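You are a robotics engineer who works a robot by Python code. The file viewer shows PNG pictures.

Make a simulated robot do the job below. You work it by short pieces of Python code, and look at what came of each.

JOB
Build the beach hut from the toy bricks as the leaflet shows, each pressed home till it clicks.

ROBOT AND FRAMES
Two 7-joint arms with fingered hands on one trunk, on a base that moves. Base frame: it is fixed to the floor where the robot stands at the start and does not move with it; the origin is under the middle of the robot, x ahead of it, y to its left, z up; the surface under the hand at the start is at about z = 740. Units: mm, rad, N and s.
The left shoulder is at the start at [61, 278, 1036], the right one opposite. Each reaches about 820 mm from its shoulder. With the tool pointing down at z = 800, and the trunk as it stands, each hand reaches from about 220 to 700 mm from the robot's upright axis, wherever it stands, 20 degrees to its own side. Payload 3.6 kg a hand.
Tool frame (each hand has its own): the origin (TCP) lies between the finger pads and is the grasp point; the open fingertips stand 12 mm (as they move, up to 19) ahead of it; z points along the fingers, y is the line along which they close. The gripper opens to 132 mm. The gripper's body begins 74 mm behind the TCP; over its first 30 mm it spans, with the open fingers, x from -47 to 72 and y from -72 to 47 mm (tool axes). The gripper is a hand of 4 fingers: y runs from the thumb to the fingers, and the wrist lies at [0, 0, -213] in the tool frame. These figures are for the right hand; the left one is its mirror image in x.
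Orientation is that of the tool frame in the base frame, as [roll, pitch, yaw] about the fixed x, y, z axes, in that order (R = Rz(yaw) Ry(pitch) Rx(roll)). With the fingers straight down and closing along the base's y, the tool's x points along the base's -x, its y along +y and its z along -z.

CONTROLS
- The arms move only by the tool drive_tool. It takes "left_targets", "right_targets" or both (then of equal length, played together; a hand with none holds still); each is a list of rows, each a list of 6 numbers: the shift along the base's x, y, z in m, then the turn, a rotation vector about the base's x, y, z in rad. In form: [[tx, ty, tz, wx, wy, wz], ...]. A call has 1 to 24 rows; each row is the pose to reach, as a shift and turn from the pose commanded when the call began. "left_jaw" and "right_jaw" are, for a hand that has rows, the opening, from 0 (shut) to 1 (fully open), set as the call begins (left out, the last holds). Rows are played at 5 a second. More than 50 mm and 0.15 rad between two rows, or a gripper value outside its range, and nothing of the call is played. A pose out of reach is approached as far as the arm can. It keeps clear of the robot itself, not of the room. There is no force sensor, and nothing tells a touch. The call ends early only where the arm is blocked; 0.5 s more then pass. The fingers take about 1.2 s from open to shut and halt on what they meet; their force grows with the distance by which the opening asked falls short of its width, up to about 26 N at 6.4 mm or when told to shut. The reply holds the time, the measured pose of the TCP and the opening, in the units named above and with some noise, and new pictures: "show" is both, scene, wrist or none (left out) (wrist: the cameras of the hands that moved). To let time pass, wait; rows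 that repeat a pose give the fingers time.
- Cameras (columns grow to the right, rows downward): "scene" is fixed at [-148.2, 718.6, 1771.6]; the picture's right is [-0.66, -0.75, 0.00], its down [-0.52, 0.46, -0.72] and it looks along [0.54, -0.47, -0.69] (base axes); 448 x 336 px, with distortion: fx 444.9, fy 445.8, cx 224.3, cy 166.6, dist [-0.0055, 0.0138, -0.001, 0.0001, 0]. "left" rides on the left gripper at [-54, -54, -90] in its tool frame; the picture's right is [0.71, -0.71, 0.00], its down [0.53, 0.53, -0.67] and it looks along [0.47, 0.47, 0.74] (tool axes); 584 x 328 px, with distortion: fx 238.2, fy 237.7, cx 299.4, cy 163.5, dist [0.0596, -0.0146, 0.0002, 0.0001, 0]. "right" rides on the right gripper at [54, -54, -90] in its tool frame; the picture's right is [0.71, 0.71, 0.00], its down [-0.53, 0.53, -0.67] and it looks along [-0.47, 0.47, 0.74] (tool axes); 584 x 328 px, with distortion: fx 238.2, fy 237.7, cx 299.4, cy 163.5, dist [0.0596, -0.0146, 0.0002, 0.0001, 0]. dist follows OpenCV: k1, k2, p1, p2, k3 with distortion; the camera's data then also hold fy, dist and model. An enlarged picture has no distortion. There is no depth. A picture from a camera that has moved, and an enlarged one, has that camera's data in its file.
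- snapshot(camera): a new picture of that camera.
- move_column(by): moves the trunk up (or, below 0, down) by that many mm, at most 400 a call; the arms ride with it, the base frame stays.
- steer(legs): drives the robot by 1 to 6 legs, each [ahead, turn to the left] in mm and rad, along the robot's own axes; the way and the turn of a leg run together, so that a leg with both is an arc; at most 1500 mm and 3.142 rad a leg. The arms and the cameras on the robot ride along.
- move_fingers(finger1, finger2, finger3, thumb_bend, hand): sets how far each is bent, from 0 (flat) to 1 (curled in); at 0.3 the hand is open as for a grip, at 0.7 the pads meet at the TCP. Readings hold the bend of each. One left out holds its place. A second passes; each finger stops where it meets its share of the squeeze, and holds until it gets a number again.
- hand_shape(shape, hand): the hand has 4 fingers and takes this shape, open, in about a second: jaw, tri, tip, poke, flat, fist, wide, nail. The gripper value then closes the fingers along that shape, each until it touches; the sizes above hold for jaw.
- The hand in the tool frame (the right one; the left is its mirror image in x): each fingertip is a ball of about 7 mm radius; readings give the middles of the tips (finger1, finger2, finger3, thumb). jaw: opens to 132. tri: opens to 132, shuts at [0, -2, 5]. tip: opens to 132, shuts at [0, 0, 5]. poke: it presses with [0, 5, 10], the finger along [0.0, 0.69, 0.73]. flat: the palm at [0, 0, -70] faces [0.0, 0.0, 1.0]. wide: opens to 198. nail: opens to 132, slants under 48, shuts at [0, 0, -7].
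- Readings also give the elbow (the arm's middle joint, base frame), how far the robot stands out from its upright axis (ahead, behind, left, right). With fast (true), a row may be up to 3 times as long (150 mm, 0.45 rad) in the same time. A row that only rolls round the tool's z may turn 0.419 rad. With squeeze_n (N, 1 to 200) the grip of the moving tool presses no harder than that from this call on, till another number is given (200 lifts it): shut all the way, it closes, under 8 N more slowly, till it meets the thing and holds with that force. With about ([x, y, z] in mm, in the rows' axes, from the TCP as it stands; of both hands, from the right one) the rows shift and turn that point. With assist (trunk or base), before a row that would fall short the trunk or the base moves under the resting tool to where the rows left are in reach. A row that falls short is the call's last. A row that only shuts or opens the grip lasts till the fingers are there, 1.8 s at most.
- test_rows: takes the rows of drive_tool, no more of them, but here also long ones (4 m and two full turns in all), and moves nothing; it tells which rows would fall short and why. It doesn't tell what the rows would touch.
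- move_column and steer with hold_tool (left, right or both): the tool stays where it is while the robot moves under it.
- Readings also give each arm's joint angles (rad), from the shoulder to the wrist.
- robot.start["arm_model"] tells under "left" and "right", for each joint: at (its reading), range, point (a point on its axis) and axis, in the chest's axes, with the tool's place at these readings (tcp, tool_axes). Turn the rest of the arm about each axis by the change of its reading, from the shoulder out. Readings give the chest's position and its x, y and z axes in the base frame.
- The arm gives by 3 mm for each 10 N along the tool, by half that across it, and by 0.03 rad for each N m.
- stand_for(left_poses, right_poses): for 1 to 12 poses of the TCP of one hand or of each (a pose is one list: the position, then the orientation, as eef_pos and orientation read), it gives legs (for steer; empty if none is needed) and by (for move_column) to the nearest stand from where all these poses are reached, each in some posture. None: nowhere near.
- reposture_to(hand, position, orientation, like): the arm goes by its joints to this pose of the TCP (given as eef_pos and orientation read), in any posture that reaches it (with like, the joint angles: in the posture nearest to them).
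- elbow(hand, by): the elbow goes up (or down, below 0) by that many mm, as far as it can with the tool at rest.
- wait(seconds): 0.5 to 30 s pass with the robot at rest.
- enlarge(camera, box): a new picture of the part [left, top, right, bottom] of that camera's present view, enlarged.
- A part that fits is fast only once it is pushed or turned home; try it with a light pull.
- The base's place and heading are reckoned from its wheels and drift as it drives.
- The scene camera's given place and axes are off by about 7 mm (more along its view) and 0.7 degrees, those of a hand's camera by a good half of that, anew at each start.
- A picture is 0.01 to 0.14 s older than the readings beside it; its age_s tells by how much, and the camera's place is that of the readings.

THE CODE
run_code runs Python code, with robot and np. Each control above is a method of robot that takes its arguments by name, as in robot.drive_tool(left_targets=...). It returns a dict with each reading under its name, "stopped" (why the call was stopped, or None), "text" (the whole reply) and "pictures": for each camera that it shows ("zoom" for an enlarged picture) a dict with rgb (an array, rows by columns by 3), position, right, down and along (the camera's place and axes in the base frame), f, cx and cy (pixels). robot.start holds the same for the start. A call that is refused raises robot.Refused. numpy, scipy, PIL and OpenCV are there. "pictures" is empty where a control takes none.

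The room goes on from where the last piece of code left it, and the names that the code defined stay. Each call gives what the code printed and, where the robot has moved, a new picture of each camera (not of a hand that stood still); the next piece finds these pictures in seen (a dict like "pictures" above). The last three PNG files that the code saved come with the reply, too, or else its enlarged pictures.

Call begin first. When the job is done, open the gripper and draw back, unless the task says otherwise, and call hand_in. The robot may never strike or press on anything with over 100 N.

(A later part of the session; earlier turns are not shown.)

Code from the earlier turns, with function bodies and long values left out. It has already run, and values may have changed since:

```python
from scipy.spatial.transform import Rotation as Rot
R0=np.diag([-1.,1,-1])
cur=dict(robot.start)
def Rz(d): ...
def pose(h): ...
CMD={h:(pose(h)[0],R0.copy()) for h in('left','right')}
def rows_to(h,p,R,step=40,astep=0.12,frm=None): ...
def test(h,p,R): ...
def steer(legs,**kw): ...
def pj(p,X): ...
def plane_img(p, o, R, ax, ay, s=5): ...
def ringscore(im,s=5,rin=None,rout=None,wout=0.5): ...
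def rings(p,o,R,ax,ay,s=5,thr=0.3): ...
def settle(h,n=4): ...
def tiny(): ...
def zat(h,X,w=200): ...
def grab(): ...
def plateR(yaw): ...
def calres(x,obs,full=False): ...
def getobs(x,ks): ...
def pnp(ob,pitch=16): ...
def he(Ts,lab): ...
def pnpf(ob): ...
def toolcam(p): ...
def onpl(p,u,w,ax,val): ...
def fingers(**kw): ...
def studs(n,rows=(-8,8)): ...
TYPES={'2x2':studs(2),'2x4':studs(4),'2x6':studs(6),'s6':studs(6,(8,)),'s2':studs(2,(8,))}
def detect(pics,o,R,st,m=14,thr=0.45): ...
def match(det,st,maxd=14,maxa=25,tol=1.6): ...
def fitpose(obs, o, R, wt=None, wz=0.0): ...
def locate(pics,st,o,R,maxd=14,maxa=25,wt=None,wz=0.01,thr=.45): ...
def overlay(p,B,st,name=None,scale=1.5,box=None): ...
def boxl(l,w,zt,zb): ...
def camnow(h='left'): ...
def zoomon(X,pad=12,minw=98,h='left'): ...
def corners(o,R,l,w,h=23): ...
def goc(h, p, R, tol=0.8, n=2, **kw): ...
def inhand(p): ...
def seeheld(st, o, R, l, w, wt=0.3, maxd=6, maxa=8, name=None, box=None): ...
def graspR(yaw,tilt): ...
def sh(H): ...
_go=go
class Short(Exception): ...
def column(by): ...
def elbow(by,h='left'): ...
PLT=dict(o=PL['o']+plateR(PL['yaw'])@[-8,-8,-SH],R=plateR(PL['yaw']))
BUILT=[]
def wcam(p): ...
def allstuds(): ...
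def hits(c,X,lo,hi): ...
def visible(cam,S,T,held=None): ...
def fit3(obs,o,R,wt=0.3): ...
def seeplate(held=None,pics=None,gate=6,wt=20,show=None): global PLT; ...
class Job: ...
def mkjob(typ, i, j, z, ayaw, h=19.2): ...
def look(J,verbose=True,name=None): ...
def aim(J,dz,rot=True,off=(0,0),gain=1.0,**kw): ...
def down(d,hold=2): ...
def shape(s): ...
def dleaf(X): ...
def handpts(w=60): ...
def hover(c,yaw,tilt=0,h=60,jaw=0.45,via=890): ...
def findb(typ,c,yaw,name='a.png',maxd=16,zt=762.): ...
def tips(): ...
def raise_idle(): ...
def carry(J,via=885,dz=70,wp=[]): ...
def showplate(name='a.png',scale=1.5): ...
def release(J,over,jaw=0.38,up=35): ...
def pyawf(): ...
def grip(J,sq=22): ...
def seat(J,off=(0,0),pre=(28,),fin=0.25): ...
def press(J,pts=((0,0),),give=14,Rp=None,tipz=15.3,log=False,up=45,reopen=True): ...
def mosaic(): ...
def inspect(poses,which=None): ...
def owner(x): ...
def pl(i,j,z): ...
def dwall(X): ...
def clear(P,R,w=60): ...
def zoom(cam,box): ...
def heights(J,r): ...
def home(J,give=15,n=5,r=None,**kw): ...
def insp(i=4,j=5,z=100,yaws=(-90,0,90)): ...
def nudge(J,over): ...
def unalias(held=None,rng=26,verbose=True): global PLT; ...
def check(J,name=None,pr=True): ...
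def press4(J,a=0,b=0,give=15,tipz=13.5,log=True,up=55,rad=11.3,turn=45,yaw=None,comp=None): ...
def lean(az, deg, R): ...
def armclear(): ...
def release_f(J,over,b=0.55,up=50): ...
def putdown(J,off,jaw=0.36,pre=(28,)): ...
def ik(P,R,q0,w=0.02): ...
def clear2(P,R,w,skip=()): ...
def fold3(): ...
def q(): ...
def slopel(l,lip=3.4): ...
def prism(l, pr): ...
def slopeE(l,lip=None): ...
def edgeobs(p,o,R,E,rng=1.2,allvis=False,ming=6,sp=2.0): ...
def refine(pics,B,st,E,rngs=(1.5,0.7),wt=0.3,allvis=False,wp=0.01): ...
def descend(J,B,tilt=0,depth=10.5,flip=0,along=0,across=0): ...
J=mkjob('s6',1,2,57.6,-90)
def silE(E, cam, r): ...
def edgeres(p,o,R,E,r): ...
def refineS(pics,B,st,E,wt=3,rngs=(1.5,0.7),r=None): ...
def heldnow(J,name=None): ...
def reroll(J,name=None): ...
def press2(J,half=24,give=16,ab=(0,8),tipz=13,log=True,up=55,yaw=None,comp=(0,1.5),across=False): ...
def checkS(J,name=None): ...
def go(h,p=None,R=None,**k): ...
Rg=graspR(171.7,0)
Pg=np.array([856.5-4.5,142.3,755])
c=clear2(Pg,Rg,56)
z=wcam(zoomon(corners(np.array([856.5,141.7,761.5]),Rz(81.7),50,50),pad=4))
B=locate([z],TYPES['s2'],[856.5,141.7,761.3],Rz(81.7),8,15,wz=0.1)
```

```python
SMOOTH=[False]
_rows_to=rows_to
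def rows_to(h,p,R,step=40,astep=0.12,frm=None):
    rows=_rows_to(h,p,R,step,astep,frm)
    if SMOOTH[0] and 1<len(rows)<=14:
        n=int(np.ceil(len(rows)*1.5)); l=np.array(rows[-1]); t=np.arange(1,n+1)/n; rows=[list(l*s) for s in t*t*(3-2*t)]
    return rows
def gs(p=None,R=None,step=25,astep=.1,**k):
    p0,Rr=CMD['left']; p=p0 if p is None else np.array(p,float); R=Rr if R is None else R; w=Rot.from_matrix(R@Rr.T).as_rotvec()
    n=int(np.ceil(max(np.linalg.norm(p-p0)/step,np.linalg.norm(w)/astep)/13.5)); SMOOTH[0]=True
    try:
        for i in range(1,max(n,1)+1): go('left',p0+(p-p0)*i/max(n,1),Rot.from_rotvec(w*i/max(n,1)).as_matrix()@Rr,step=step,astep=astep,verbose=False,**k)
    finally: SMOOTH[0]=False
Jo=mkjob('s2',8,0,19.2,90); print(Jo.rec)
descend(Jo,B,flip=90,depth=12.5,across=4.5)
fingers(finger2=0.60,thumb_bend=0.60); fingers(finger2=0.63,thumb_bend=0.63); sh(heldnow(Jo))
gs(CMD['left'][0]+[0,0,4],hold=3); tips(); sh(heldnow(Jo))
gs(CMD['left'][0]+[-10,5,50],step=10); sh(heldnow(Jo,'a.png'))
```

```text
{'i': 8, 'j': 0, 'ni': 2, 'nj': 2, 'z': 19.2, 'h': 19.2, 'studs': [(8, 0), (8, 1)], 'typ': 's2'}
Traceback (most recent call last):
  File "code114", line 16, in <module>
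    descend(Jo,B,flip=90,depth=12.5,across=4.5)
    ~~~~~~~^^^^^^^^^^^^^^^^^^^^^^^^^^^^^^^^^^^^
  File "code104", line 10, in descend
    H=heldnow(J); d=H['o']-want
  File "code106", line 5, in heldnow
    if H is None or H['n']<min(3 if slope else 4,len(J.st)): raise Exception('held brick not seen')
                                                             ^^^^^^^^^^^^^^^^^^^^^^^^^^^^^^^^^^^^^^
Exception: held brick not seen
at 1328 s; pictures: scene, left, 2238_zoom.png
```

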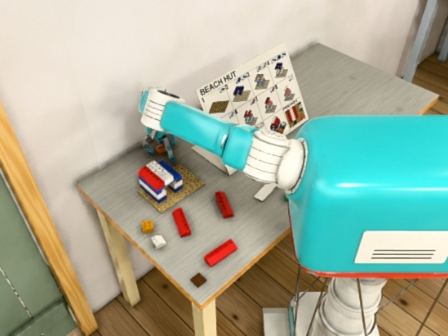

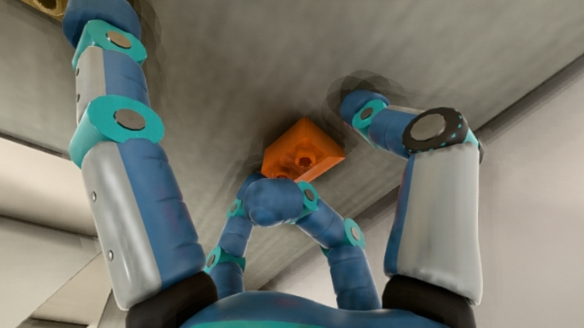

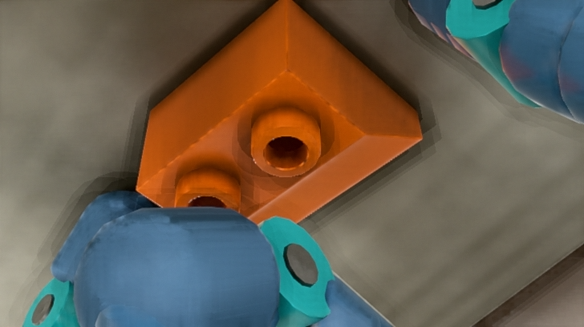

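```python
def heldE(J,name=None,wt=3,rngs=(2.5,1.5,0.7)):
    P,Rt=pose('left'); z=toolcam(zoomon(corners(J.H['o'],J.H['R'],J.l,J.w,J.top)@Rt.T+P,pad=6))
    F=refineS([z],J.H,J.st,J.E,wt=wt,rngs=rngs); F=refineS([z],F,J.st,J.E,wt=wt); J.H=F; J.z=z
    if name: overlay(z,F,[] if J.st is None else J.st,name,scale=1.2,box=[[A,Bq] for A,Bq,_,_ in J.E])
    return F
Jo.E=slopeE(32,6); print(Jo.H['o']); sh(heldE(Jo,wt=30))
go('left',CMD['left'][0]+pose('left')[1]@[0,Jo.H['o'][1]-0.5,0],hold=2,verbose=False); Jo.H['o'][1]=.5
fingers(finger2=0.60,thumb_bend=0.60); fingers(finger2=0.63,thumb_bend=0.63); sh(heldE(Jo,wt=30))
gs(CMD['left'][0]+[0,0,4],hold=3); tips(); sh(heldE(Jo,wt=30))
gs(CMD['left'][0]+[-10,5,50],step=10); sh(heldE(Jo,'a.png',wt=30))
```

```text
[ 4.09 -0.12 -6.85]
o [ 3.98  2.23 -7.71] rot [ 1.15  0.95 89.83] rms 0.038 n 0
{'finger2': 0.6, 'thumb_bend': 0.6} 73.9 [0.18, 0.6, 1.0, 0.6] [[-84.5, -0.2, -0.9], [-0.3, 24.2, 5.2], [-17.1, 0.3, -39.9], [-0.2, -24.5, 4.9]]
{'finger2': 0.63, 'thumb_bend': 0.63} 72.5 [0.18, 0.61, 1.0, 0.62] [[-84.5, -0.2, -0.9], [0.4, 21.2, 6.3], [-17.1, 0.3, -39.9], [-0.1, -18.7, 4.6]]
o [ 3.78  1.52 -8.55] rot [ 2.79 -1.4  89.93] rms 0.020 n 0
w 72.4 [0.18, 0.61, 1.0, 0.62] [[-84.5, -0.2, -0.9], [0.4, 21.2, 6.3], [-17.1, 0.3, -39.9], [-0.3, -18.6, 4.4]]
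o [ 3.67  1.74 -8.9 ] rot [ 3.46 -2.39 89.96] rms 0.019 n 0
o [ 3.83  1.85 -8.77] rot [ 3.37 -2.5  89.92] rms 0.013 n 0
at 1334 s; pictures: scene, left, a.png
```

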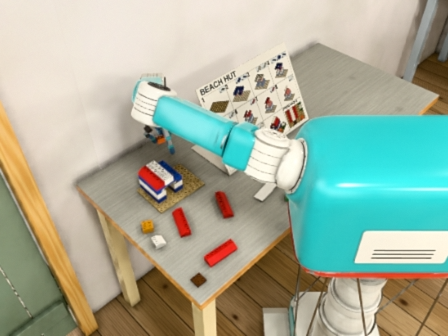

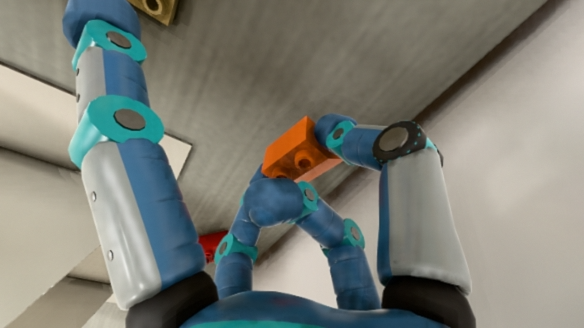

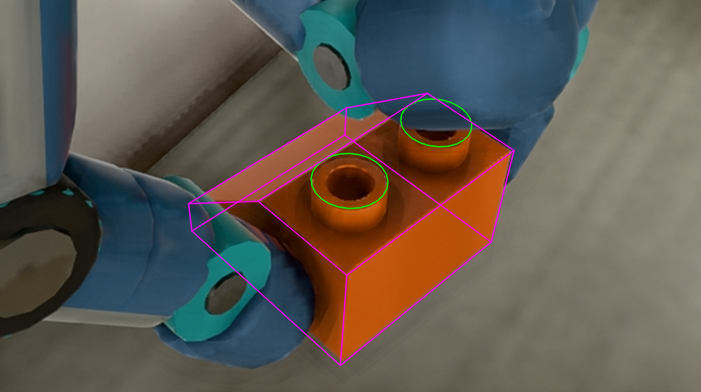

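```python
gs([815,180,880]); gs([690,220,885],graspR(130,0)); q(); gs([555,110,870],graspR(90,0)); q()
Rg=graspR(90,0); print(clear2(np.array([535,-90,754.]),Rg,60))
gs([535,-90,800],Rg); sh(heldE(Jo,wt=30)); q()
zt=761.3+Jo.H['o'][2]+1.0
goc('left',[535,-90,zt+6],Rg); gs(CMD['left'][0]+[0,0,-6.5],step=3,hold=2); print(pose('left')[0],zt); sh(heldE(Jo,wt=30))
fingers(finger2=0.54,thumb_bend=0.54); gs(CMD['left'][0]+[0,0,50],step=10,hold=2)
P,Rt=pose('left'); g=P+Rt@Jo.H['o']; g[2]=761.3
z=wcam(zoomon(corners(g,Rz(0),50,50),pad=4)); Bo=locate([z],TYPES['s2'],g,Rz(0),8,15,wz=0.1); print(Bo); overlay(z,Bo,TYPES['s2'],'a.png',scale=1.0,box=slopel(32,6))
```

```text
q [1.3, 1.96, -1.627, 1.984, -1.388, 1.136, 1.648] [514.9, 420.8, 1219.2]
q [1.36, 1.749, -1.607, 2.454, -1.651, 1.155, 1.702] [561.2, 374.9, 1202.4]
(33.5, 'kn')
o [ 3.98  1.97 -8.67] rot [ 3.32 -2.69 89.94] rms 0.014 n 0
q [1.396, 0.979, -1.607, 1.979, -1.717, 1.187, 2.021] [628.9, 163.9, 1125.5]
[535.  -89.9 754. ] 753.6297024744549
o [ 3.89  0.77 -9.67] rot [ 1.63 -1.25 90.1 ] rms 0.014 n 0
{'finger2': 0.54, 'thumb_bend': 0.54} 76.3 [0.18, 0.55, 1.0, 0.54] [[-84.5, -0.2, -0.9], [0.2, 31.3, 7.7], [-17.1, 0.3, -39.9], [0.1, -32.2, 5.8]]
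{'o': array([534.72, -93.1 , 760.46]), 'R': array([[ 1.,  0., -0.],
       [-0.,  1.,  0.],
       [ 0., -0.,  1.]]), 'rms': np.float64(0.008365042400363674), 'n': 2, 'yaw': np.float64(-0.14234695747206844)}
at 1352 s; pictures: scene, left, a.png
```

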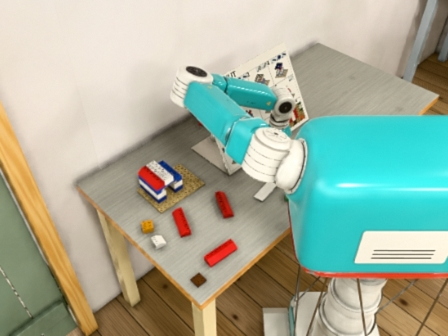

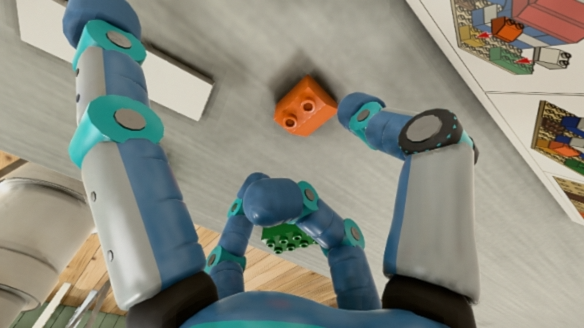

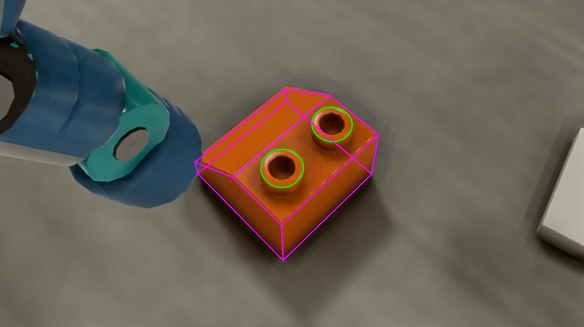

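```python
go('left',[520,-90,865],graspR(30,0),verbose=False); shape('tip'); go('left',jaw=0.9,verbose=False)
steer([[0,0.575]]); print(pose('left')[0],cur['chest position']); q()
hover((520,152),68,jaw=0.9,via=850)
B=findb('s6',(520,152),-22,maxd=16)
```

```text
base [95.0, -5.7, -0.156] []
[514.9 132.  863.6] [106.1, -4.1, 1109.9]
q [1.538, 1.042, -1.567, 2.082, -1.573, 1.262, 1.012] [467.6, 402.6, 1166.7]
clear (85.3, 'kn')
q [1.433, 1.047, -1.613, 2.054, -1.686, 1.194, 1.086] elbow [461.8, 412.0, 1138.6]
s6 [516.98 144.4  760.68] yaw -24.3 n 6 0.03
at 1360 s; pictures: scene, right, left, a.png
```

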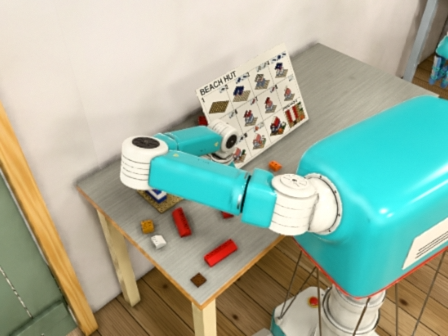

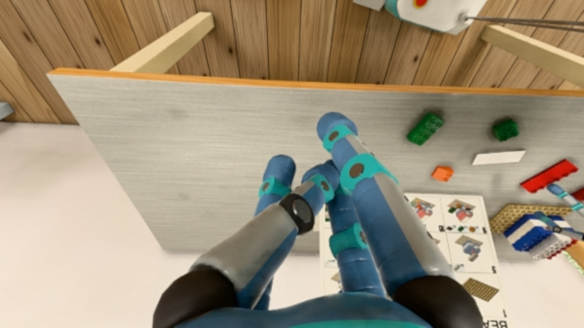

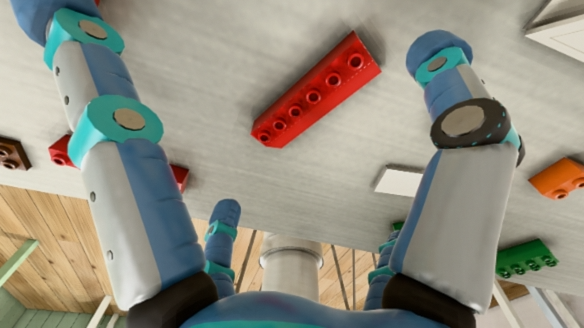

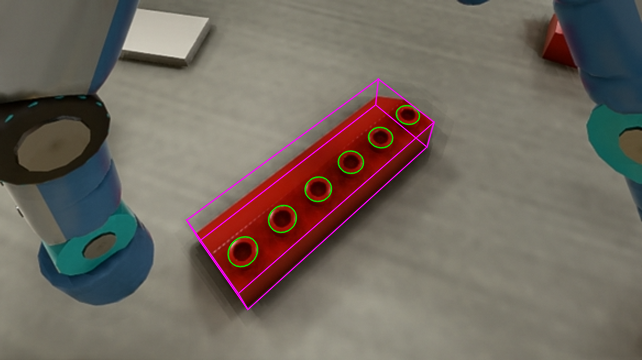

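```python
def fixroll(J):
    F=refineS([J.z],J.H,J.st,slopeE(J.l,6),wt=.3); return np.degrees(Rot.from_matrix(F['R']@R0).as_rotvec())
def carry(J,via=885,dz=50,wp=[]):
    gs([*CMD['left'][0][:2],via],step=20)
    for w in wp: gs(*w)
    P,Rt=pose('left'); Rb=Rt@J.H['R']; Rd=PLT['R']@J.Rl; Rg=Rd@Rb.T@CMD['left'][1]
    tgt=PLT['o']+PLT['R']@(J.ol+[0,0,dz])-Rg@J.H['o']
    p0,Rr=CMD['left']; w=Rot.from_matrix(Rg@Rr.T).as_rotvec(); Pv=np.array([tgt[0],tgt[1],max(via,tgt[2])])
    m=min(clear(p0+(Pv-p0)*t,Rot.from_rotvec(w*t).as_matrix()@Rr) for t in np.linspace(0,1,15)); assert m[0]>12,m
    gs(Pv,Rg); gs(tgt,Rg,hold=2); q()
    heldnow(J); P,Rt=pose('left'); unalias(held=(P+Rt@J.H['o'],Rt@J.H['R'],J.l,J.w,J.top))
J=mkjob('s6',5,2,57.6,90); print(J.rec['studs'])
go('left',None,graspR(-20,0),verbose=False); go('left',None,graspR(B['yaw']-90,0),verbose=False,hold=2); q()
B=findb('s6',B['o'][:2],B['yaw'],maxd=6,name=None)
descend(J,B,flip=-90,depth=12,across=4.5); print('outline',fixroll(J)); grip(J); print('outline',fixroll(J))
carry(J,via=880,wp=[([560,200,880],)]); look(J); print('outline',fixroll(J)); showplate(scale=1.3)
```

```text
[(5, 2), (5, 3), (5, 4), (5, 5), (5, 6), (5, 7)]
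q [1.524, 1.038, -1.723, 2.046, -1.648, 1.124, -2.096] [467.6, 407.9, 1159.5]
s6 [518.14 144.08 761.66] yaw -24.3 n 6 0.02
o [-4.77  0.96 -6.3 ] rot [ -0.3   -0.29 -89.88] rms 0.029 n 6
outline [ -0.4   -0.38 -89.83]
w 87.7 [0.1, 0.45, 0.1, 0.42] [[-91.4, -0.9, -5.3], [-0.4, 48.6, 5.4], [92.1, -0.7, -5.5], [-0.9, -53.9, 5.0]]
w 98.4 [0.0, 0.45, 0.05, 0.43] [[-98.4, 0.3, -11.1], [-0.4, 48.6, 5.4], [95.0, 0.2, -8.5], [-0.6, -52.7, 5.3]]
o [-4.75 -2.03 -6.59] rot [ -0.3   -0.29 -90.04] rms 0.061 n 6
outline [ -1.27   0.16 -89.89]
q [1.545, 0.967, -1.641, 1.258, -1.332, 1.285, -2.382] [476.6, 386.3, 1159.8]
plate shift [4.64 1.99] votes 30 next 26
e [-3.08 -1.05 45.79] er [0.14 0.08 0.04] | hand [-5.97 -2.06 -2.45] 6 0.05 | plate [622.31 308.26 743.65] 26 0.09 | give [ 0.92 -0.32 -0.54]
outline [ -4.68   5.01 -89.69]
at 1379 s; pictures: scene, left, a.png
```

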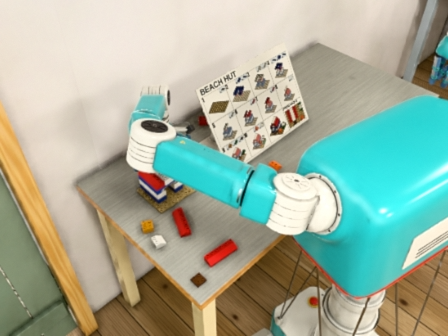

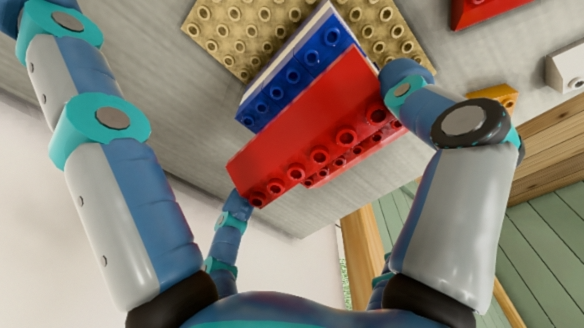

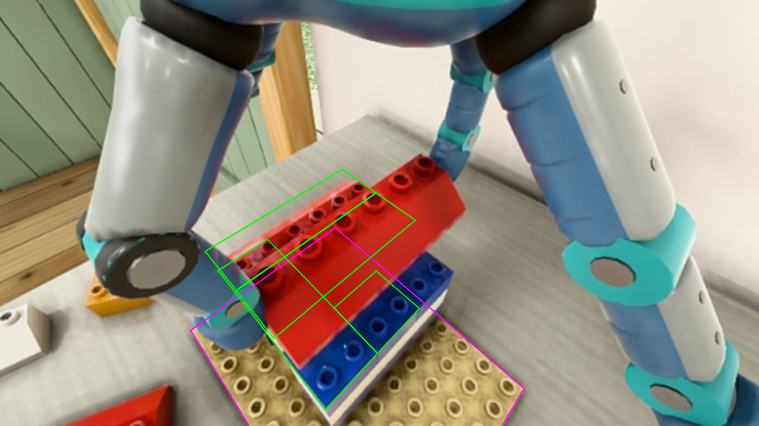

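```python
def reroll(J,name=None):
    heldnow(J); F=refineS([J.z],J.H,J.st,slopeE(J.l,6),wt=.3,rngs=(2.5,1.5,.7)); F=refineS([J.z],F,J.st,slopeE(J.l,6),wt=.3); sh(F)
    J.Rfix=F['R']; sh(heldnow(J,name))
reroll(J); aim(J,30,off=(2,0),step=10); look(J); reroll(J,'a.png'); look(J)
assert J.H['rms']<0.12
ok,over=seat(J,off=(1.8,0)); ok,over=nudge(J,over); print(ok,fixroll(J))
```

```text
o [-6.81 -2.74 -2.66] rot [ -5.46   7.04 -90.05] rms 0.052 n 6
o [-6.07 -2.12 -1.61] rot [ -6.12   6.36 -89.69] rms 0.050 n 6
e [ 1.45  0.07 30.73] er [-0.1   0.04  0.14] | hand [-6.31 -2.22 -1.8 ] 6 0.05 | plate [621.68 307.69 744.75] 35 0.11 | give [0.79 0.04 0.94]
o [-6.19 -2.15 -2.09] rot [ -5.19   5.36 -89.8 ] rms 0.032 n 6
o [-6.01 -2.01 -1.57] rot [ -5.27   5.27 -89.69] rms 0.030 n 6
e [ 1.73  0.36 30.5 ] er [ 0.21 -1.19  0.  ] | hand [-6.04 -2.06 -1.59] 6 0.04 | plate [621.68 307.69 744.75] 35 0.11 | give [0.79 0.04 0.94]
high [ 2.04  0.24 28.2 ] [0.08 0.26 0.04]
above [0.55 0.34 6.98] [ 0.    0.19 -0.03] hand [-5.99 -2.04 -1.54]
seated e [-0.59 -0.09  3.4 ] er [-0.02  0.1  -0.09] over 4.4 hand z -2.4
nudged e [-0.46  0.13  3.05] er [ 0.15  0.17 -0.14]
nudged e [-0.58  0.3   2.83] er [ 0.28  0.19 -0.22]
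nudged e [-0.43  0.12  3.04] er [ 0.15  0.22 -0.17]
nudged e [-0.52  0.32  2.8 ] er [ 0.26  0.21 -0.26]
False [ -4.62   4.48 -89.69]
at 1391 s; pictures: scene, left, a.png
```

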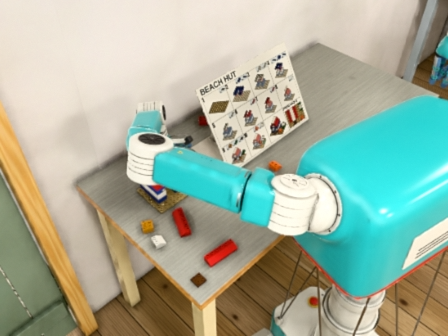

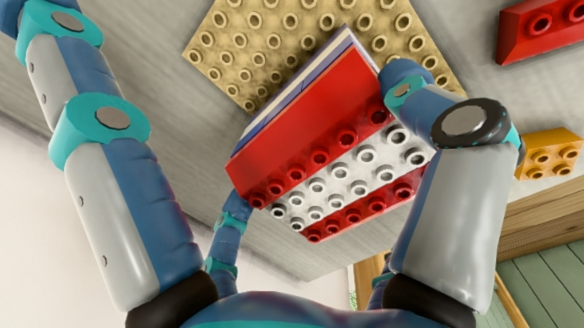

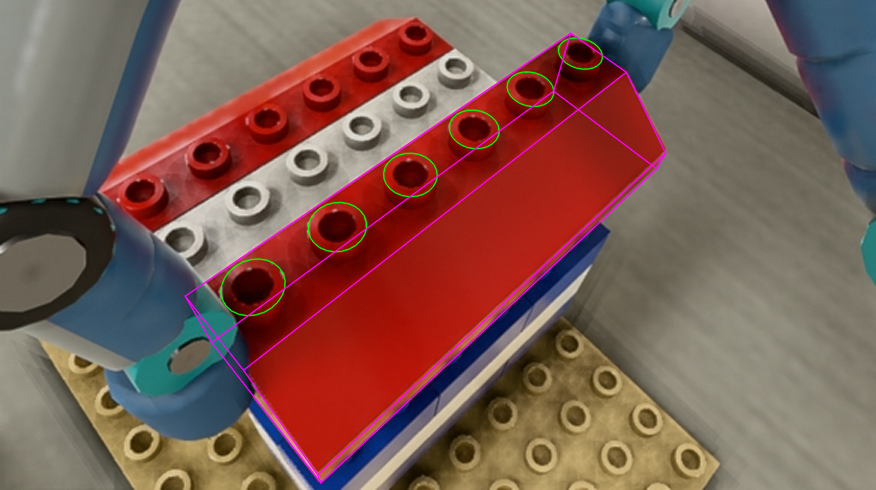

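```python
release(J,4.0,jaw=0.9,up=60); h=checkS(J)
assert h.max()<4.6 and h.min()>1.5
press2(J,give=16,comp=(0,1)); h=checkS(J,'a.png')
```

```text
dz 3.29 roll -0.57 pitch -0.07 corners (-a lip,-a back,+a lip,+a back) [3.39 3.07 3.5  3.19] rms 0.05 n 14 plate [620.59 305.81 744.79] 50 0.08
press2 (0, 8) [(11.1, 1.0), (6.7, -0.9), (6.6, 1.5), (6.3, 3.7), (6.5, 6.4), (6.1, 8.5), (4.4, 9.3), (4.7, 12.1), (4.0, 13.9), (-3.3, 8.7), (-1.1, 13.4), (-0.2, 16.8)] drift [ 2.4 -0.5]
plate shift [-0.02 -9.38] votes 39 next 33
dz 0.24 roll -1.33 pitch -0.21 corners (-a lip,-a back,+a lip,+a back) [ 0.44 -0.3   0.78  0.04] rms 0.06 n 14 plate [612.8  306.77 742.76] 35 0.10
at 1415 s; pictures: scene, left, a.png
```

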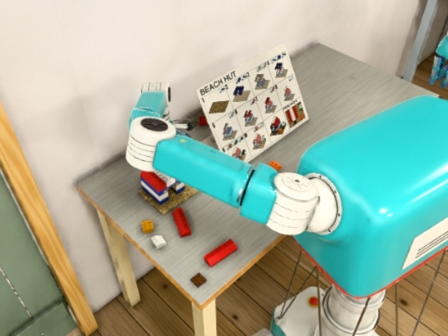

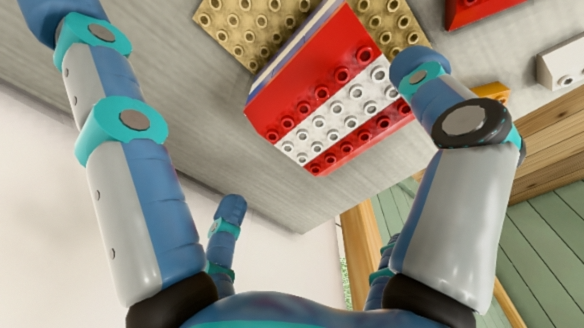

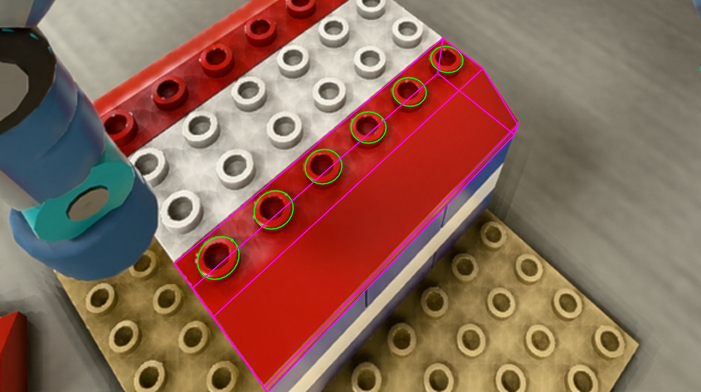

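```python
press2(J,half=16,ab=(0,-2),tipz=9.3,give=16,comp=(-1,0)); h=checkS(J,'a.png')
```

```text
press2 (0, -2) [(5.4, -2.1), (3.6, -1.4), (1.6, -0.9), (0.8, 0.8), (0.7, 3.2), (1.0, 6.0), (0.4, 7.9), (0.7, 10.7), (0.6, 13.1), (0.7, 15.7)] drift [-0.58 -1.52]
dz -0.07 roll 0.12 pitch -0.20 corners (-a lip,-a back,+a lip,+a back) [-0.26 -0.2   0.06  0.13] rms 0.05 n 14 plate [612.38 307.06 744.46] 39 0.09
at 1434 s; pictures: scene, left, a.png
```

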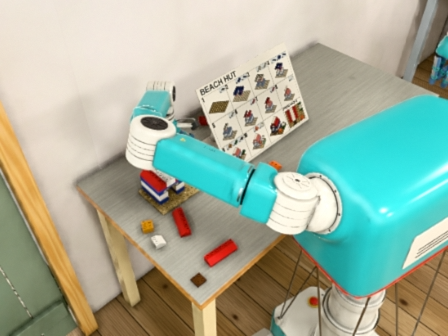

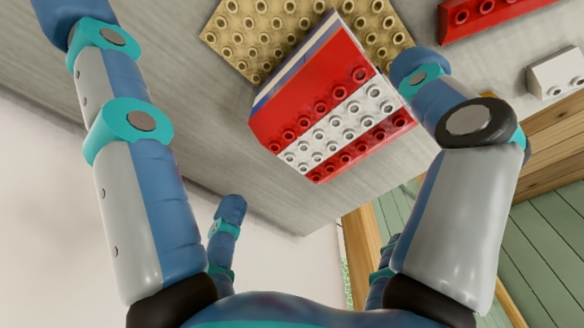

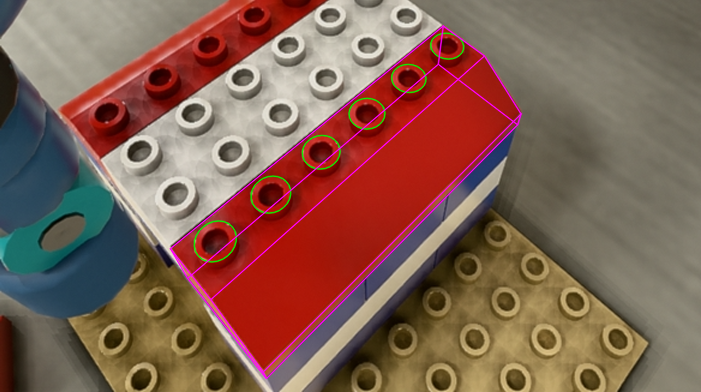

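```python
BUILT.append(J.rec)
J11=mkjob('s6',1,2,57.6,-90); press2(J11,half=16,ab=(0,-2),tipz=9.3,give=16,comp=(-0.5,1))
insp(z=135); tiny()
```

```text
press2 (0, -2) [(6.3, -0.1), (3.8, -0.1), (0.6, -0.8), (0.1, 1.2), (0.3, 3.9), (0.2, 6.3), (0.5, 9.1), (-4.2, 6.9), (-3.5, 10.1), (-3.6, 12.5), (-3.7, 14.9), (-4.8, 14.9), (-4.9, 15.9)] drift [-0.06 -0.25]
rms 0.039 plate studs 33
10 2x6 (3, 2, 57.6) n 40 dz 0.14 tilt [-0.06 -0.22]
11 s6 (1, 2, 57.6) n 20 dz 0.17 tilt [-0.08  0.14]
12 s6 (5, 2, 57.6) n 19 dz 0.20 tilt [ 0.06 -0.19]
at 1461 s; pictures: scene, left, a.png
```

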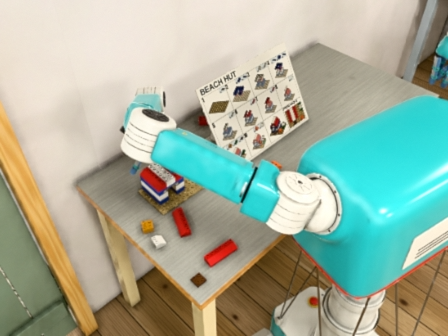

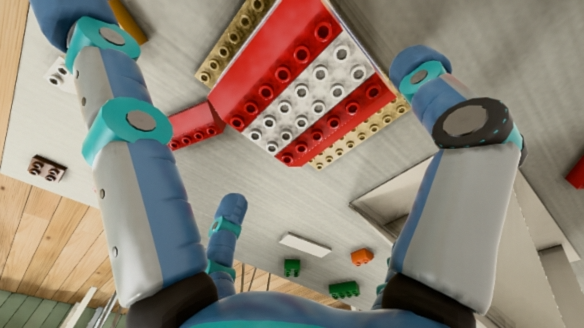

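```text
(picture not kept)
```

```python
print(PLT['o'],pyawf())
hover((540,292),71,jaw=0.9,via=875,tilt=-7)
B=findb('s6',(540,292),161,maxd=16)
```

```text
[612.7  306.53 745.11] 1.9597872328746144
clear (171.7, 'idle')
q [1.705, 1.302, -2.094, 2.073, -1.682, 0.988, 0.902] elbow [412.0, 464.4, 1207.1]
s6 [548.95 287.13 761.68] yaw 159.3 n 6 0.03
at 1463 s; pictures: scene, left, a.png
```

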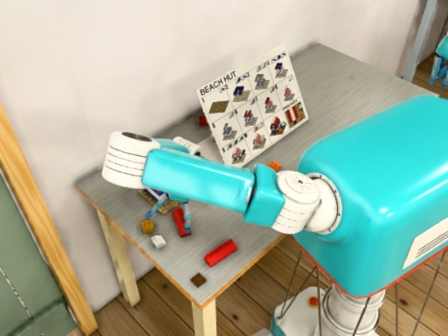

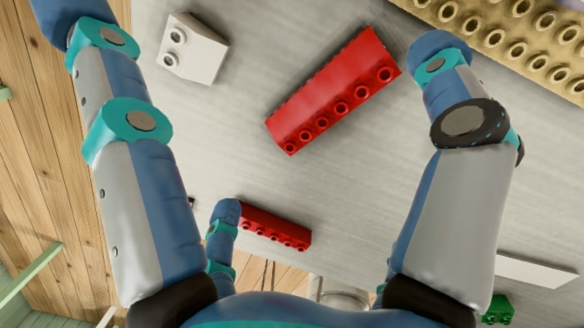

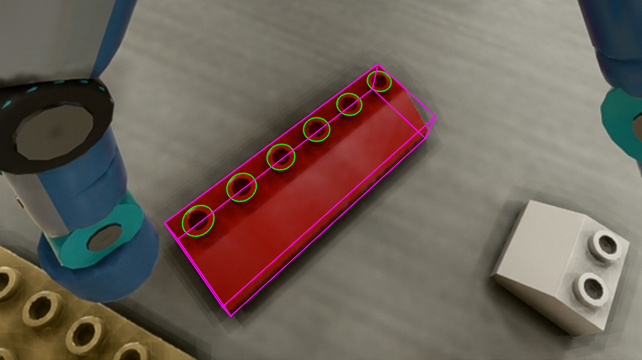

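```python
J=mkjob('s6',2,2,76.8,-90); print(J.rec['studs'])
go('left',jaw=0.815,hold=2,verbose=False); tips()
descend(J,B,flip=-90,depth=11.5,across=4.5,tilt=-7); print('outline',fixroll(J)); grip(J); print('outline',fixroll(J))
gs(CMD['left'][0]+[-10,0,30],step=10); sh(heldnow(J)); tips()
carry(J,via=900); tips(); reroll(J); look(J); showplate(scale=1.3)
```

```text
[(3, 7), (3, 6), (3, 5), (3, 4), (3, 3), (3, 2)]
w 105.8 [0.05, 0.38, 0.08, 0.38] [[-95.1, 0.4, -9.6], [-0.4, 59.8, 5.0], [93.6, 0.3, -6.8], [-0.7, -60.7, 5.0]]
o [-5.82  1.2  -5.79] rot [ -5.94   5.39 -89.62] rms 0.017 n 6
outline [ -8.97   8.02 -89.31]
w 86.1 [0.15, 0.44, 0.15, 0.43] [[-88.5, 0.2, -2.3], [0.0, 48.9, 4.9], [86.7, 0.3, -2.2], [0.5, -52.5, 5.2]]
w 97.6 [0.0, 0.44, 0.04, 0.43] [[-97.6, 0.0, -10.9], [0.0, 48.9, 4.9], [97.1, 0.0, -9.2], [0.5, -52.5, 5.2]]
o [-5.76 -1.39 -5.88] rot [ -6.04   5.3  -89.73] rms 0.022 n 6
outline [ -6.32   5.79 -89.84]
o [-5.8  -1.44 -5.91] rot [ -6.03   5.32 -89.71] rms 0.017 n 6
w 97.6 [0.0, 0.44, 0.04, 0.43] [[-97.6, 0.0, -10.9], [0.0, 48.9, 4.9], [97.1, 0.0, -9.2], [0.5, -52.5, 5.2]]
q [1.749, 1.002, -1.948, 1.356, -1.239, 1.222, 0.766] [468.8, 381.3, 1209.8]
plate shift [-2.58  0.14] votes 14 next 14
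w 97.6 [0.0, 0.44, 0.05, 0.43] [[-97.6, 0.0, -10.9], [0.0, 48.9, 4.9], [97.1, 0.0, -9.2], [0.5, -52.5, 5.2]]
o [-5.38 -0.95 -6.14] rot [ -5.26   4.24 -89.65] rms 0.051 n 6
o [-5.94 -1.49 -6.11] rot [ -5.11   4.4  -89.74] rms 0.030 n 6
e [ 0.62 -0.74 51.24] er [ 0.09  0.76 -0.31] | hand [-5.93 -1.49 -6.1 ] 6 0.03 | plate [612.58 308.71 744.45] 18 0.11 | give [-0.73  0.6   0.14]
at 1478 s; pictures: scene, left, a.png
```

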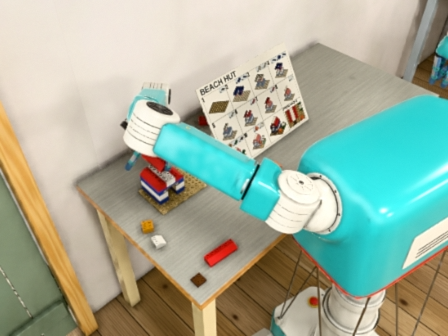

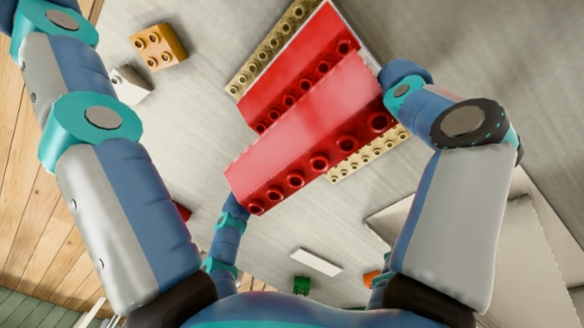

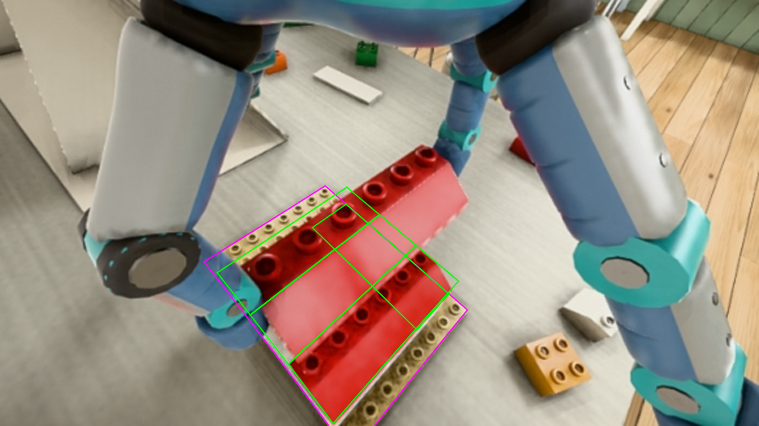

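```python
J.Rfix=Rot.from_rotvec(np.radians([-6.03,5.32,-89.71])).as_matrix()@R0; look(J)
def nudge(J,over):
    lim=0.8 if J.typ[0]=='s' else 0.35
    for i in range(4):
        if J.e[2]<3.8 and np.abs(J.e[:2]).max()<lim: break
        z0=J.e[2]
        go('left',CMD['left'][0]-PLT['R']@np.r_[J.e[:2],0]*1.2,verbose=False,hold=2); look(J,verbose=False); over+=J.e[2]-z0
        print('nudged e',J.e,'er',J.er)
    return J.e[2]<4.0 and np.abs(J.e[:2]).max()<lim+.1, over
ok,over=seat(J,pre=(20,)); ok,over=nudge(J,over); print(ok); assert ok
release(J,over,jaw=0.9,up=60); h=checkS(J)
assert h.max()<4.8 and h.min()>1.5
press2(J,half=16,ab=(0,-1),tipz=9.5,give=16,comp=(-0.5,0)); h=checkS(J,'a.png')
```

```text
e [ 1.08 -0.6  51.17] er [ 0.16 -0.41 -0.27] | hand [-5.98 -1.52 -6.01] 6 0.03 | plate [612.57 308.71 744.39] 21 0.10 | give [-0.73  0.6   0.14]
above [-0.37 -0.19  6.79] [-0.39  0.21  0.2 ] hand [-5.98 -1.52 -6.01]
seated e [ 0.57 -0.15  2.96] er [-0.28  0.14 -0.12] over 4.2 hand z -6.4
True
dz 3.45 roll -0.83 pitch -0.24 corners (-a lip,-a back,+a lip,+a back) [3.48 3.01 3.89 3.42] rms 0.05 n 14 plate [612.44 308.22 744.36] 23 0.07
press2 (0, -1) [(7.1, 0.1), (3.5, -1.0), (4.4, 2.4), (2.1, 2.6), (2.2, 5.2), (2.0, 7.5), (1.8, 9.8), (1.7, 12.2), (0.9, 13.9), (0.9, 16.0)] drift [ 1.37 -1.72]
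dz 1.38 roll -5.55 pitch -0.27 corners (-a lip,-a back,+a lip,+a back) [ 2.7  -0.4   3.16  0.06] rms 0.08 n 15 plate [613.37 307.74 743.98] 13 0.08
at 1507 s; pictures: scene, left, a.png
```

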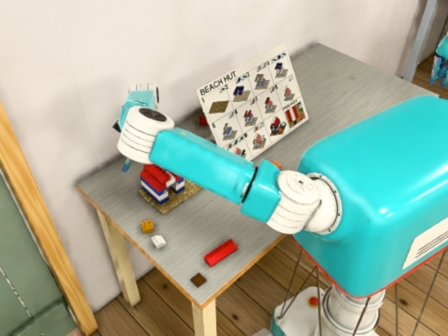

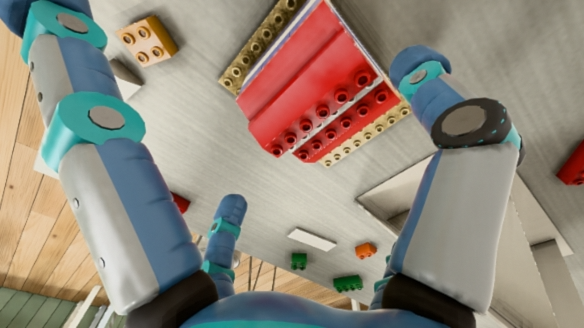

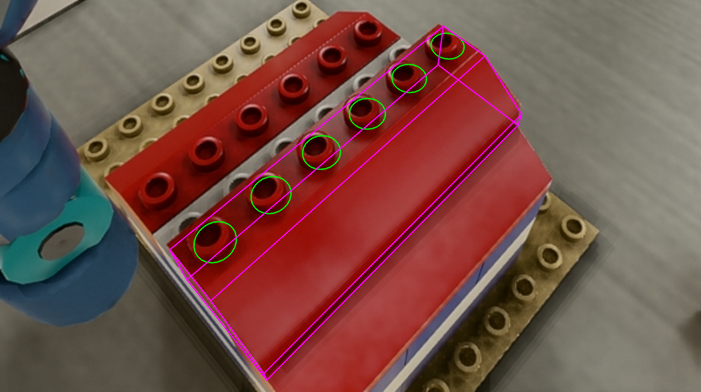

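```python
press2(J,half=20,ab=(0,-11),tipz=2.5,give=16,comp=(-1,0)); h=checkS(J,'a.png')
```

```text
slipped?
press2 (0, -11) [(9.3, 1.1), (6.1, 0.4), (3.3, 0.1), (2.2, 1.5), (1.7, 3.5), (2.2, 6.5), (1.7, 8.5), (-9.8, -0.5)] drift [-0.77  1.66]
plate shift [ 8.36 -0.51] votes 19 next 17
dz 0.27 roll -0.14 pitch -0.19 corners (-a lip,-a back,+a lip,+a back) [0.16 0.08 0.47 0.39] rms 0.09 n 15 plate [612.15 297.26 743.81] 15 0.09
at 1522 s; pictures: scene, left, a.png
```

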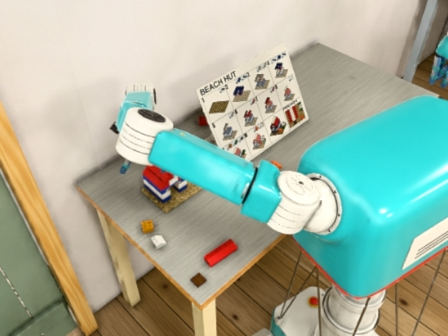

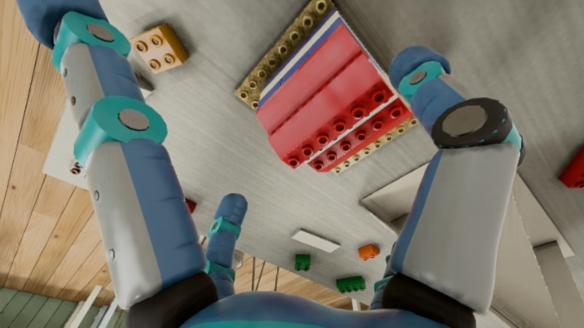

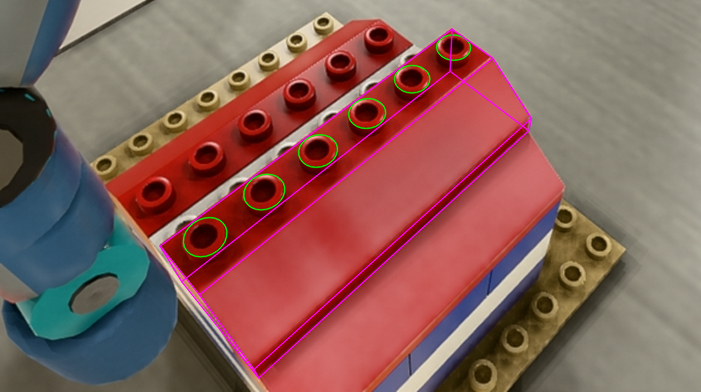

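```python
press2(J,half=16,ab=(0,-1),tipz=9.5,give=15,comp=(-1,0.5)); h=checkS(J)
BUILT.append(J.rec); insp(z=155); tiny()
```

```text
press2 (0, -1) [(8.7, 1.9), (6.0, 1.7), (1.9, 0.1), (2.0, 2.7), (2.1, 5.3), (1.7, 7.4), (1.7, 9.9), (1.4, 12.1), (1.9, 15.1)] drift [ 0.27 -0.81]
dz 0.02 roll -1.42 pitch -0.19 corners (-a lip,-a back,+a lip,+a back) [ 0.25 -0.54  0.58 -0.22] rms 0.06 n 14 plate [612.87 298.27 743.36] 13 0.08
rms 0.043 plate studs 39
10 2x6 (3, 2, 57.6) n 13 dz 0.24 tilt [-0.08 -0.1 ]
12 s6 (5, 2, 57.6) n 20 dz 0.24 tilt [ 0.01 -0.09]
13 s6 (2, 2, 76.8) n 20 dz 0.57 tilt [-0.05  0.92]
at 1558 s; pictures: scene, left, a.png
```

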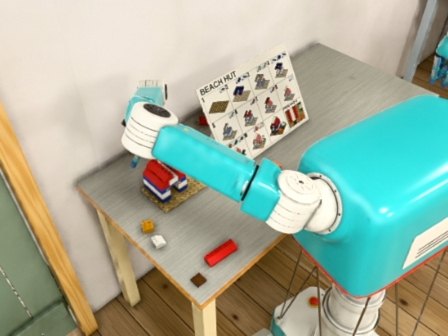

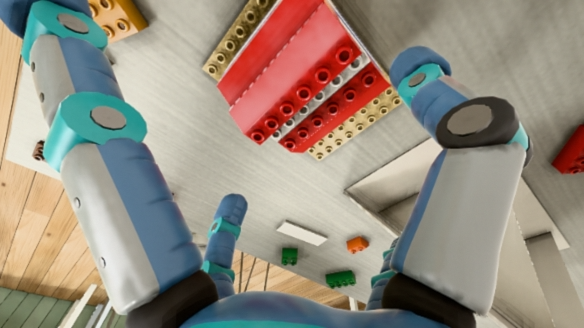

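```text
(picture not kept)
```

```python
go('left',[520,270,880],graspR(40,0),verbose=False); go('left',[450,272,825],graspR(3,0),verbose=False,jaw=0.9); q()
test('left',[395,272,805],graspR(3,0))
go('left',[405,272,808],hold=2); q()
B=findb('s6',(392,272),-87,maxd=16)
```

```text
q [1.646, 1.459, -2.047, 2.391, -1.801, 0.974, -0.112] [381.2, 497.7, 1204.0]
every row is in reach
left fingertips at the last pose, as now bent (base frame): [[490.0, 278.0, 814.0], [391.0, 338.0, 799.0], [299.0, 268.0, 813.0], [398.0, 207.0, 800.0]]
left at [404.2 272.6 807.6] err [-0.8  0.6 -0.4] rot [-0.04  0.06  0.01] w 116.0 t 1562.6
q [1.744, 1.41, -2.293, 2.508, -2.016, 0.878, 0.108] [389.4, 488.5, 1213.4]
s6 [390.12 268.37 761.98] yaw -92.0 n 6 0.10
at 1563 s; pictures: scene, left, a.png
```

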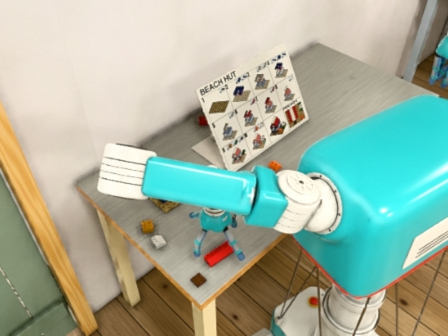

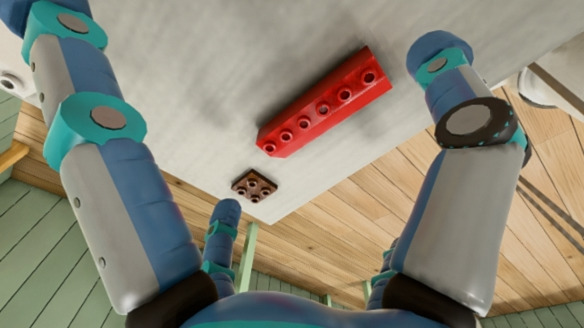

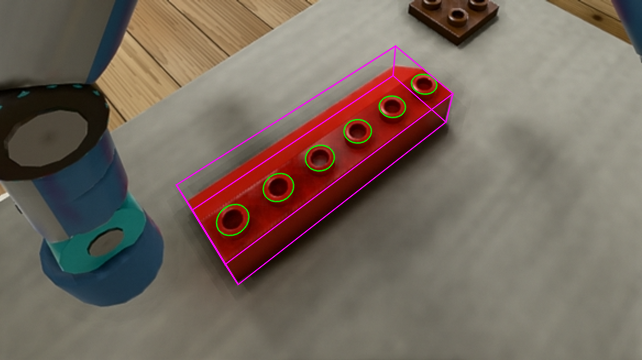

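```python
J=mkjob('s6',4,2,76.8,90); print(J.rec['studs'])
go('left',[398,270,790],verbose=False,hold=1); B=findb('s6',B['o'][:2],B['yaw'],maxd=6,name=None)
descend(J,B,flip=90,depth=12.5,across=4.5); print('outline',fixroll(J)); grip(J); print('outline',fixroll(J)); Hpre=dict(J.H)
gs(CMD['left'][0]+[10,0,30],step=10); sh(heldnow(J)); gs([480,265,830]); sh(heldnow(J)); gs([540,250,880],graspR(45,0)); sh(heldnow(J))
carry(J,via=900); tips(); sh(heldnow(J,'b.png')); print('outline',fixroll(J)); look(J); showplate(scale=1.3)
```

```text
[(4, 2), (4, 3), (4, 4), (4, 5), (4, 6), (4, 7)]
s6 [391.26 268.95 760.79] yaw -92.0 n 6 0.03
o [ 4.47  0.48 -7.48] rot [ 0.1   0.17 89.87] rms 0.022 n 6
outline [ 1.34  1.42 89.93]
w 86.8 [0.14, 0.44, 0.14, 0.44] [[-87.9, 0.0, -2.7], [-0.3, 50.0, 5.2], [87.5, -0.5, -1.8], [0.4, -52.6, 5.7]]
w 96.3 [0.01, 0.44, 0.04, 0.44] [[-96.6, 0.1, -10.5], [-0.3, 50.0, 5.2], [96.3, 0.3, -11.1], [0.4, -52.6, 5.7]]
o [ 4.34 -1.39 -7.8 ] rot [ 0.09  0.18 89.76] rms 0.028 n 6
outline [ 0.71  0.89 89.82]
o [ 4.42 -1.3  -7.64] rot [-0.02  0.3  89.89] rms 0.033 n 6
o [ 4.57 -1.17 -7.46] rot [-0.06  0.33 89.98] rms 0.045 n 5
o [ 4.52 -1.27 -7.56] rot [-0.17  0.45 89.82] rms 0.110 n 6
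q [1.782, 0.97, -1.995, 1.34, -1.103, 1.136, 0.726] [472.4, 372.2, 1212.3]
plate shift [-0.95 -1.27] votes 11 next 10
w 96.8 [0.0, 0.44, 0.04, 0.44] [[-97.3, 0.2, -11.8], [-0.3, 50.0, 5.2], [96.3, 0.3, -11.1], [0.4, -52.6, 5.7]]
o [ 4.28 -1.26 -7.52] rot [-0.08  0.37 89.82] rms 0.040 n 6
outline [ 1.15  1.57 89.84]
e [-0.15 -0.33 49.29] er [-0.32  0.21  0.03] | hand [ 4.26 -1.28 -7.55] 6 0.04 | plate [611.99 297.77 744.27] 12 0.05 | give [-1.64  0.78 -0.76]
at 1581 s; pictures: scene, left, b.png, a.png
```

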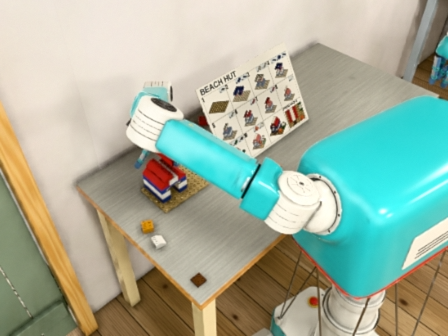

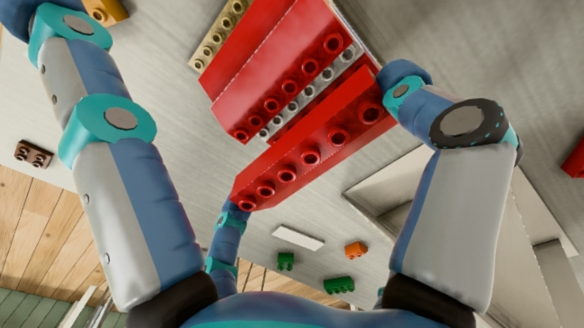

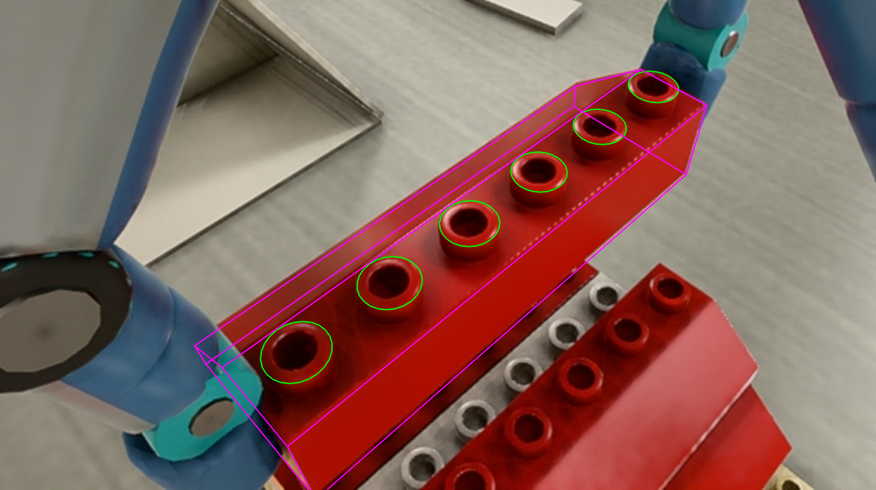

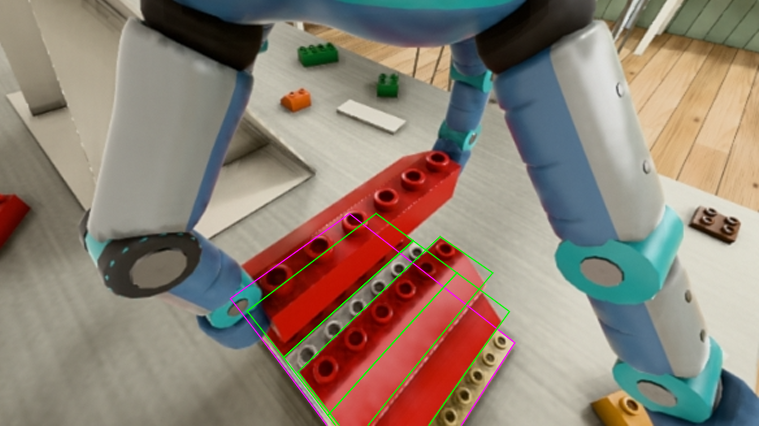

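```python
J.Rfix=Hpre['R']
ok,over=seat(J,off=(1.8,0),fin=0.3); ok,over=nudge(J,over); print(ok); assert ok
release(J,over,jaw=0.9,up=60); go('left',None,graspR(0,0),verbose=False); go('left',None,graspR(pyawf()-90,0),verbose=False,hold=2); h=checkS(J,'a.png')
```

```text
high [ 2.14 -0.48 28.44] [ 0.09 -0.06  0.1 ]
above [0.45 0.39 6.31] [ 0.08 -0.09  0.08] hand [ 4.23 -1.34 -7.64]
seated e [-0.49 -0.01  3.38] er [ 0.15 -0.1   0.1 ] over 3.1 hand z -8.2
True
dz 3.55 roll -0.90 pitch -0.10 corners (-a lip,-a back,+a lip,+a back) [3.71 3.21 3.89 3.38] rms 0.08 n 14 plate [611.99 296.3  743.84] 26 0.09
at 1599 s; pictures: scene, left, a.png
```

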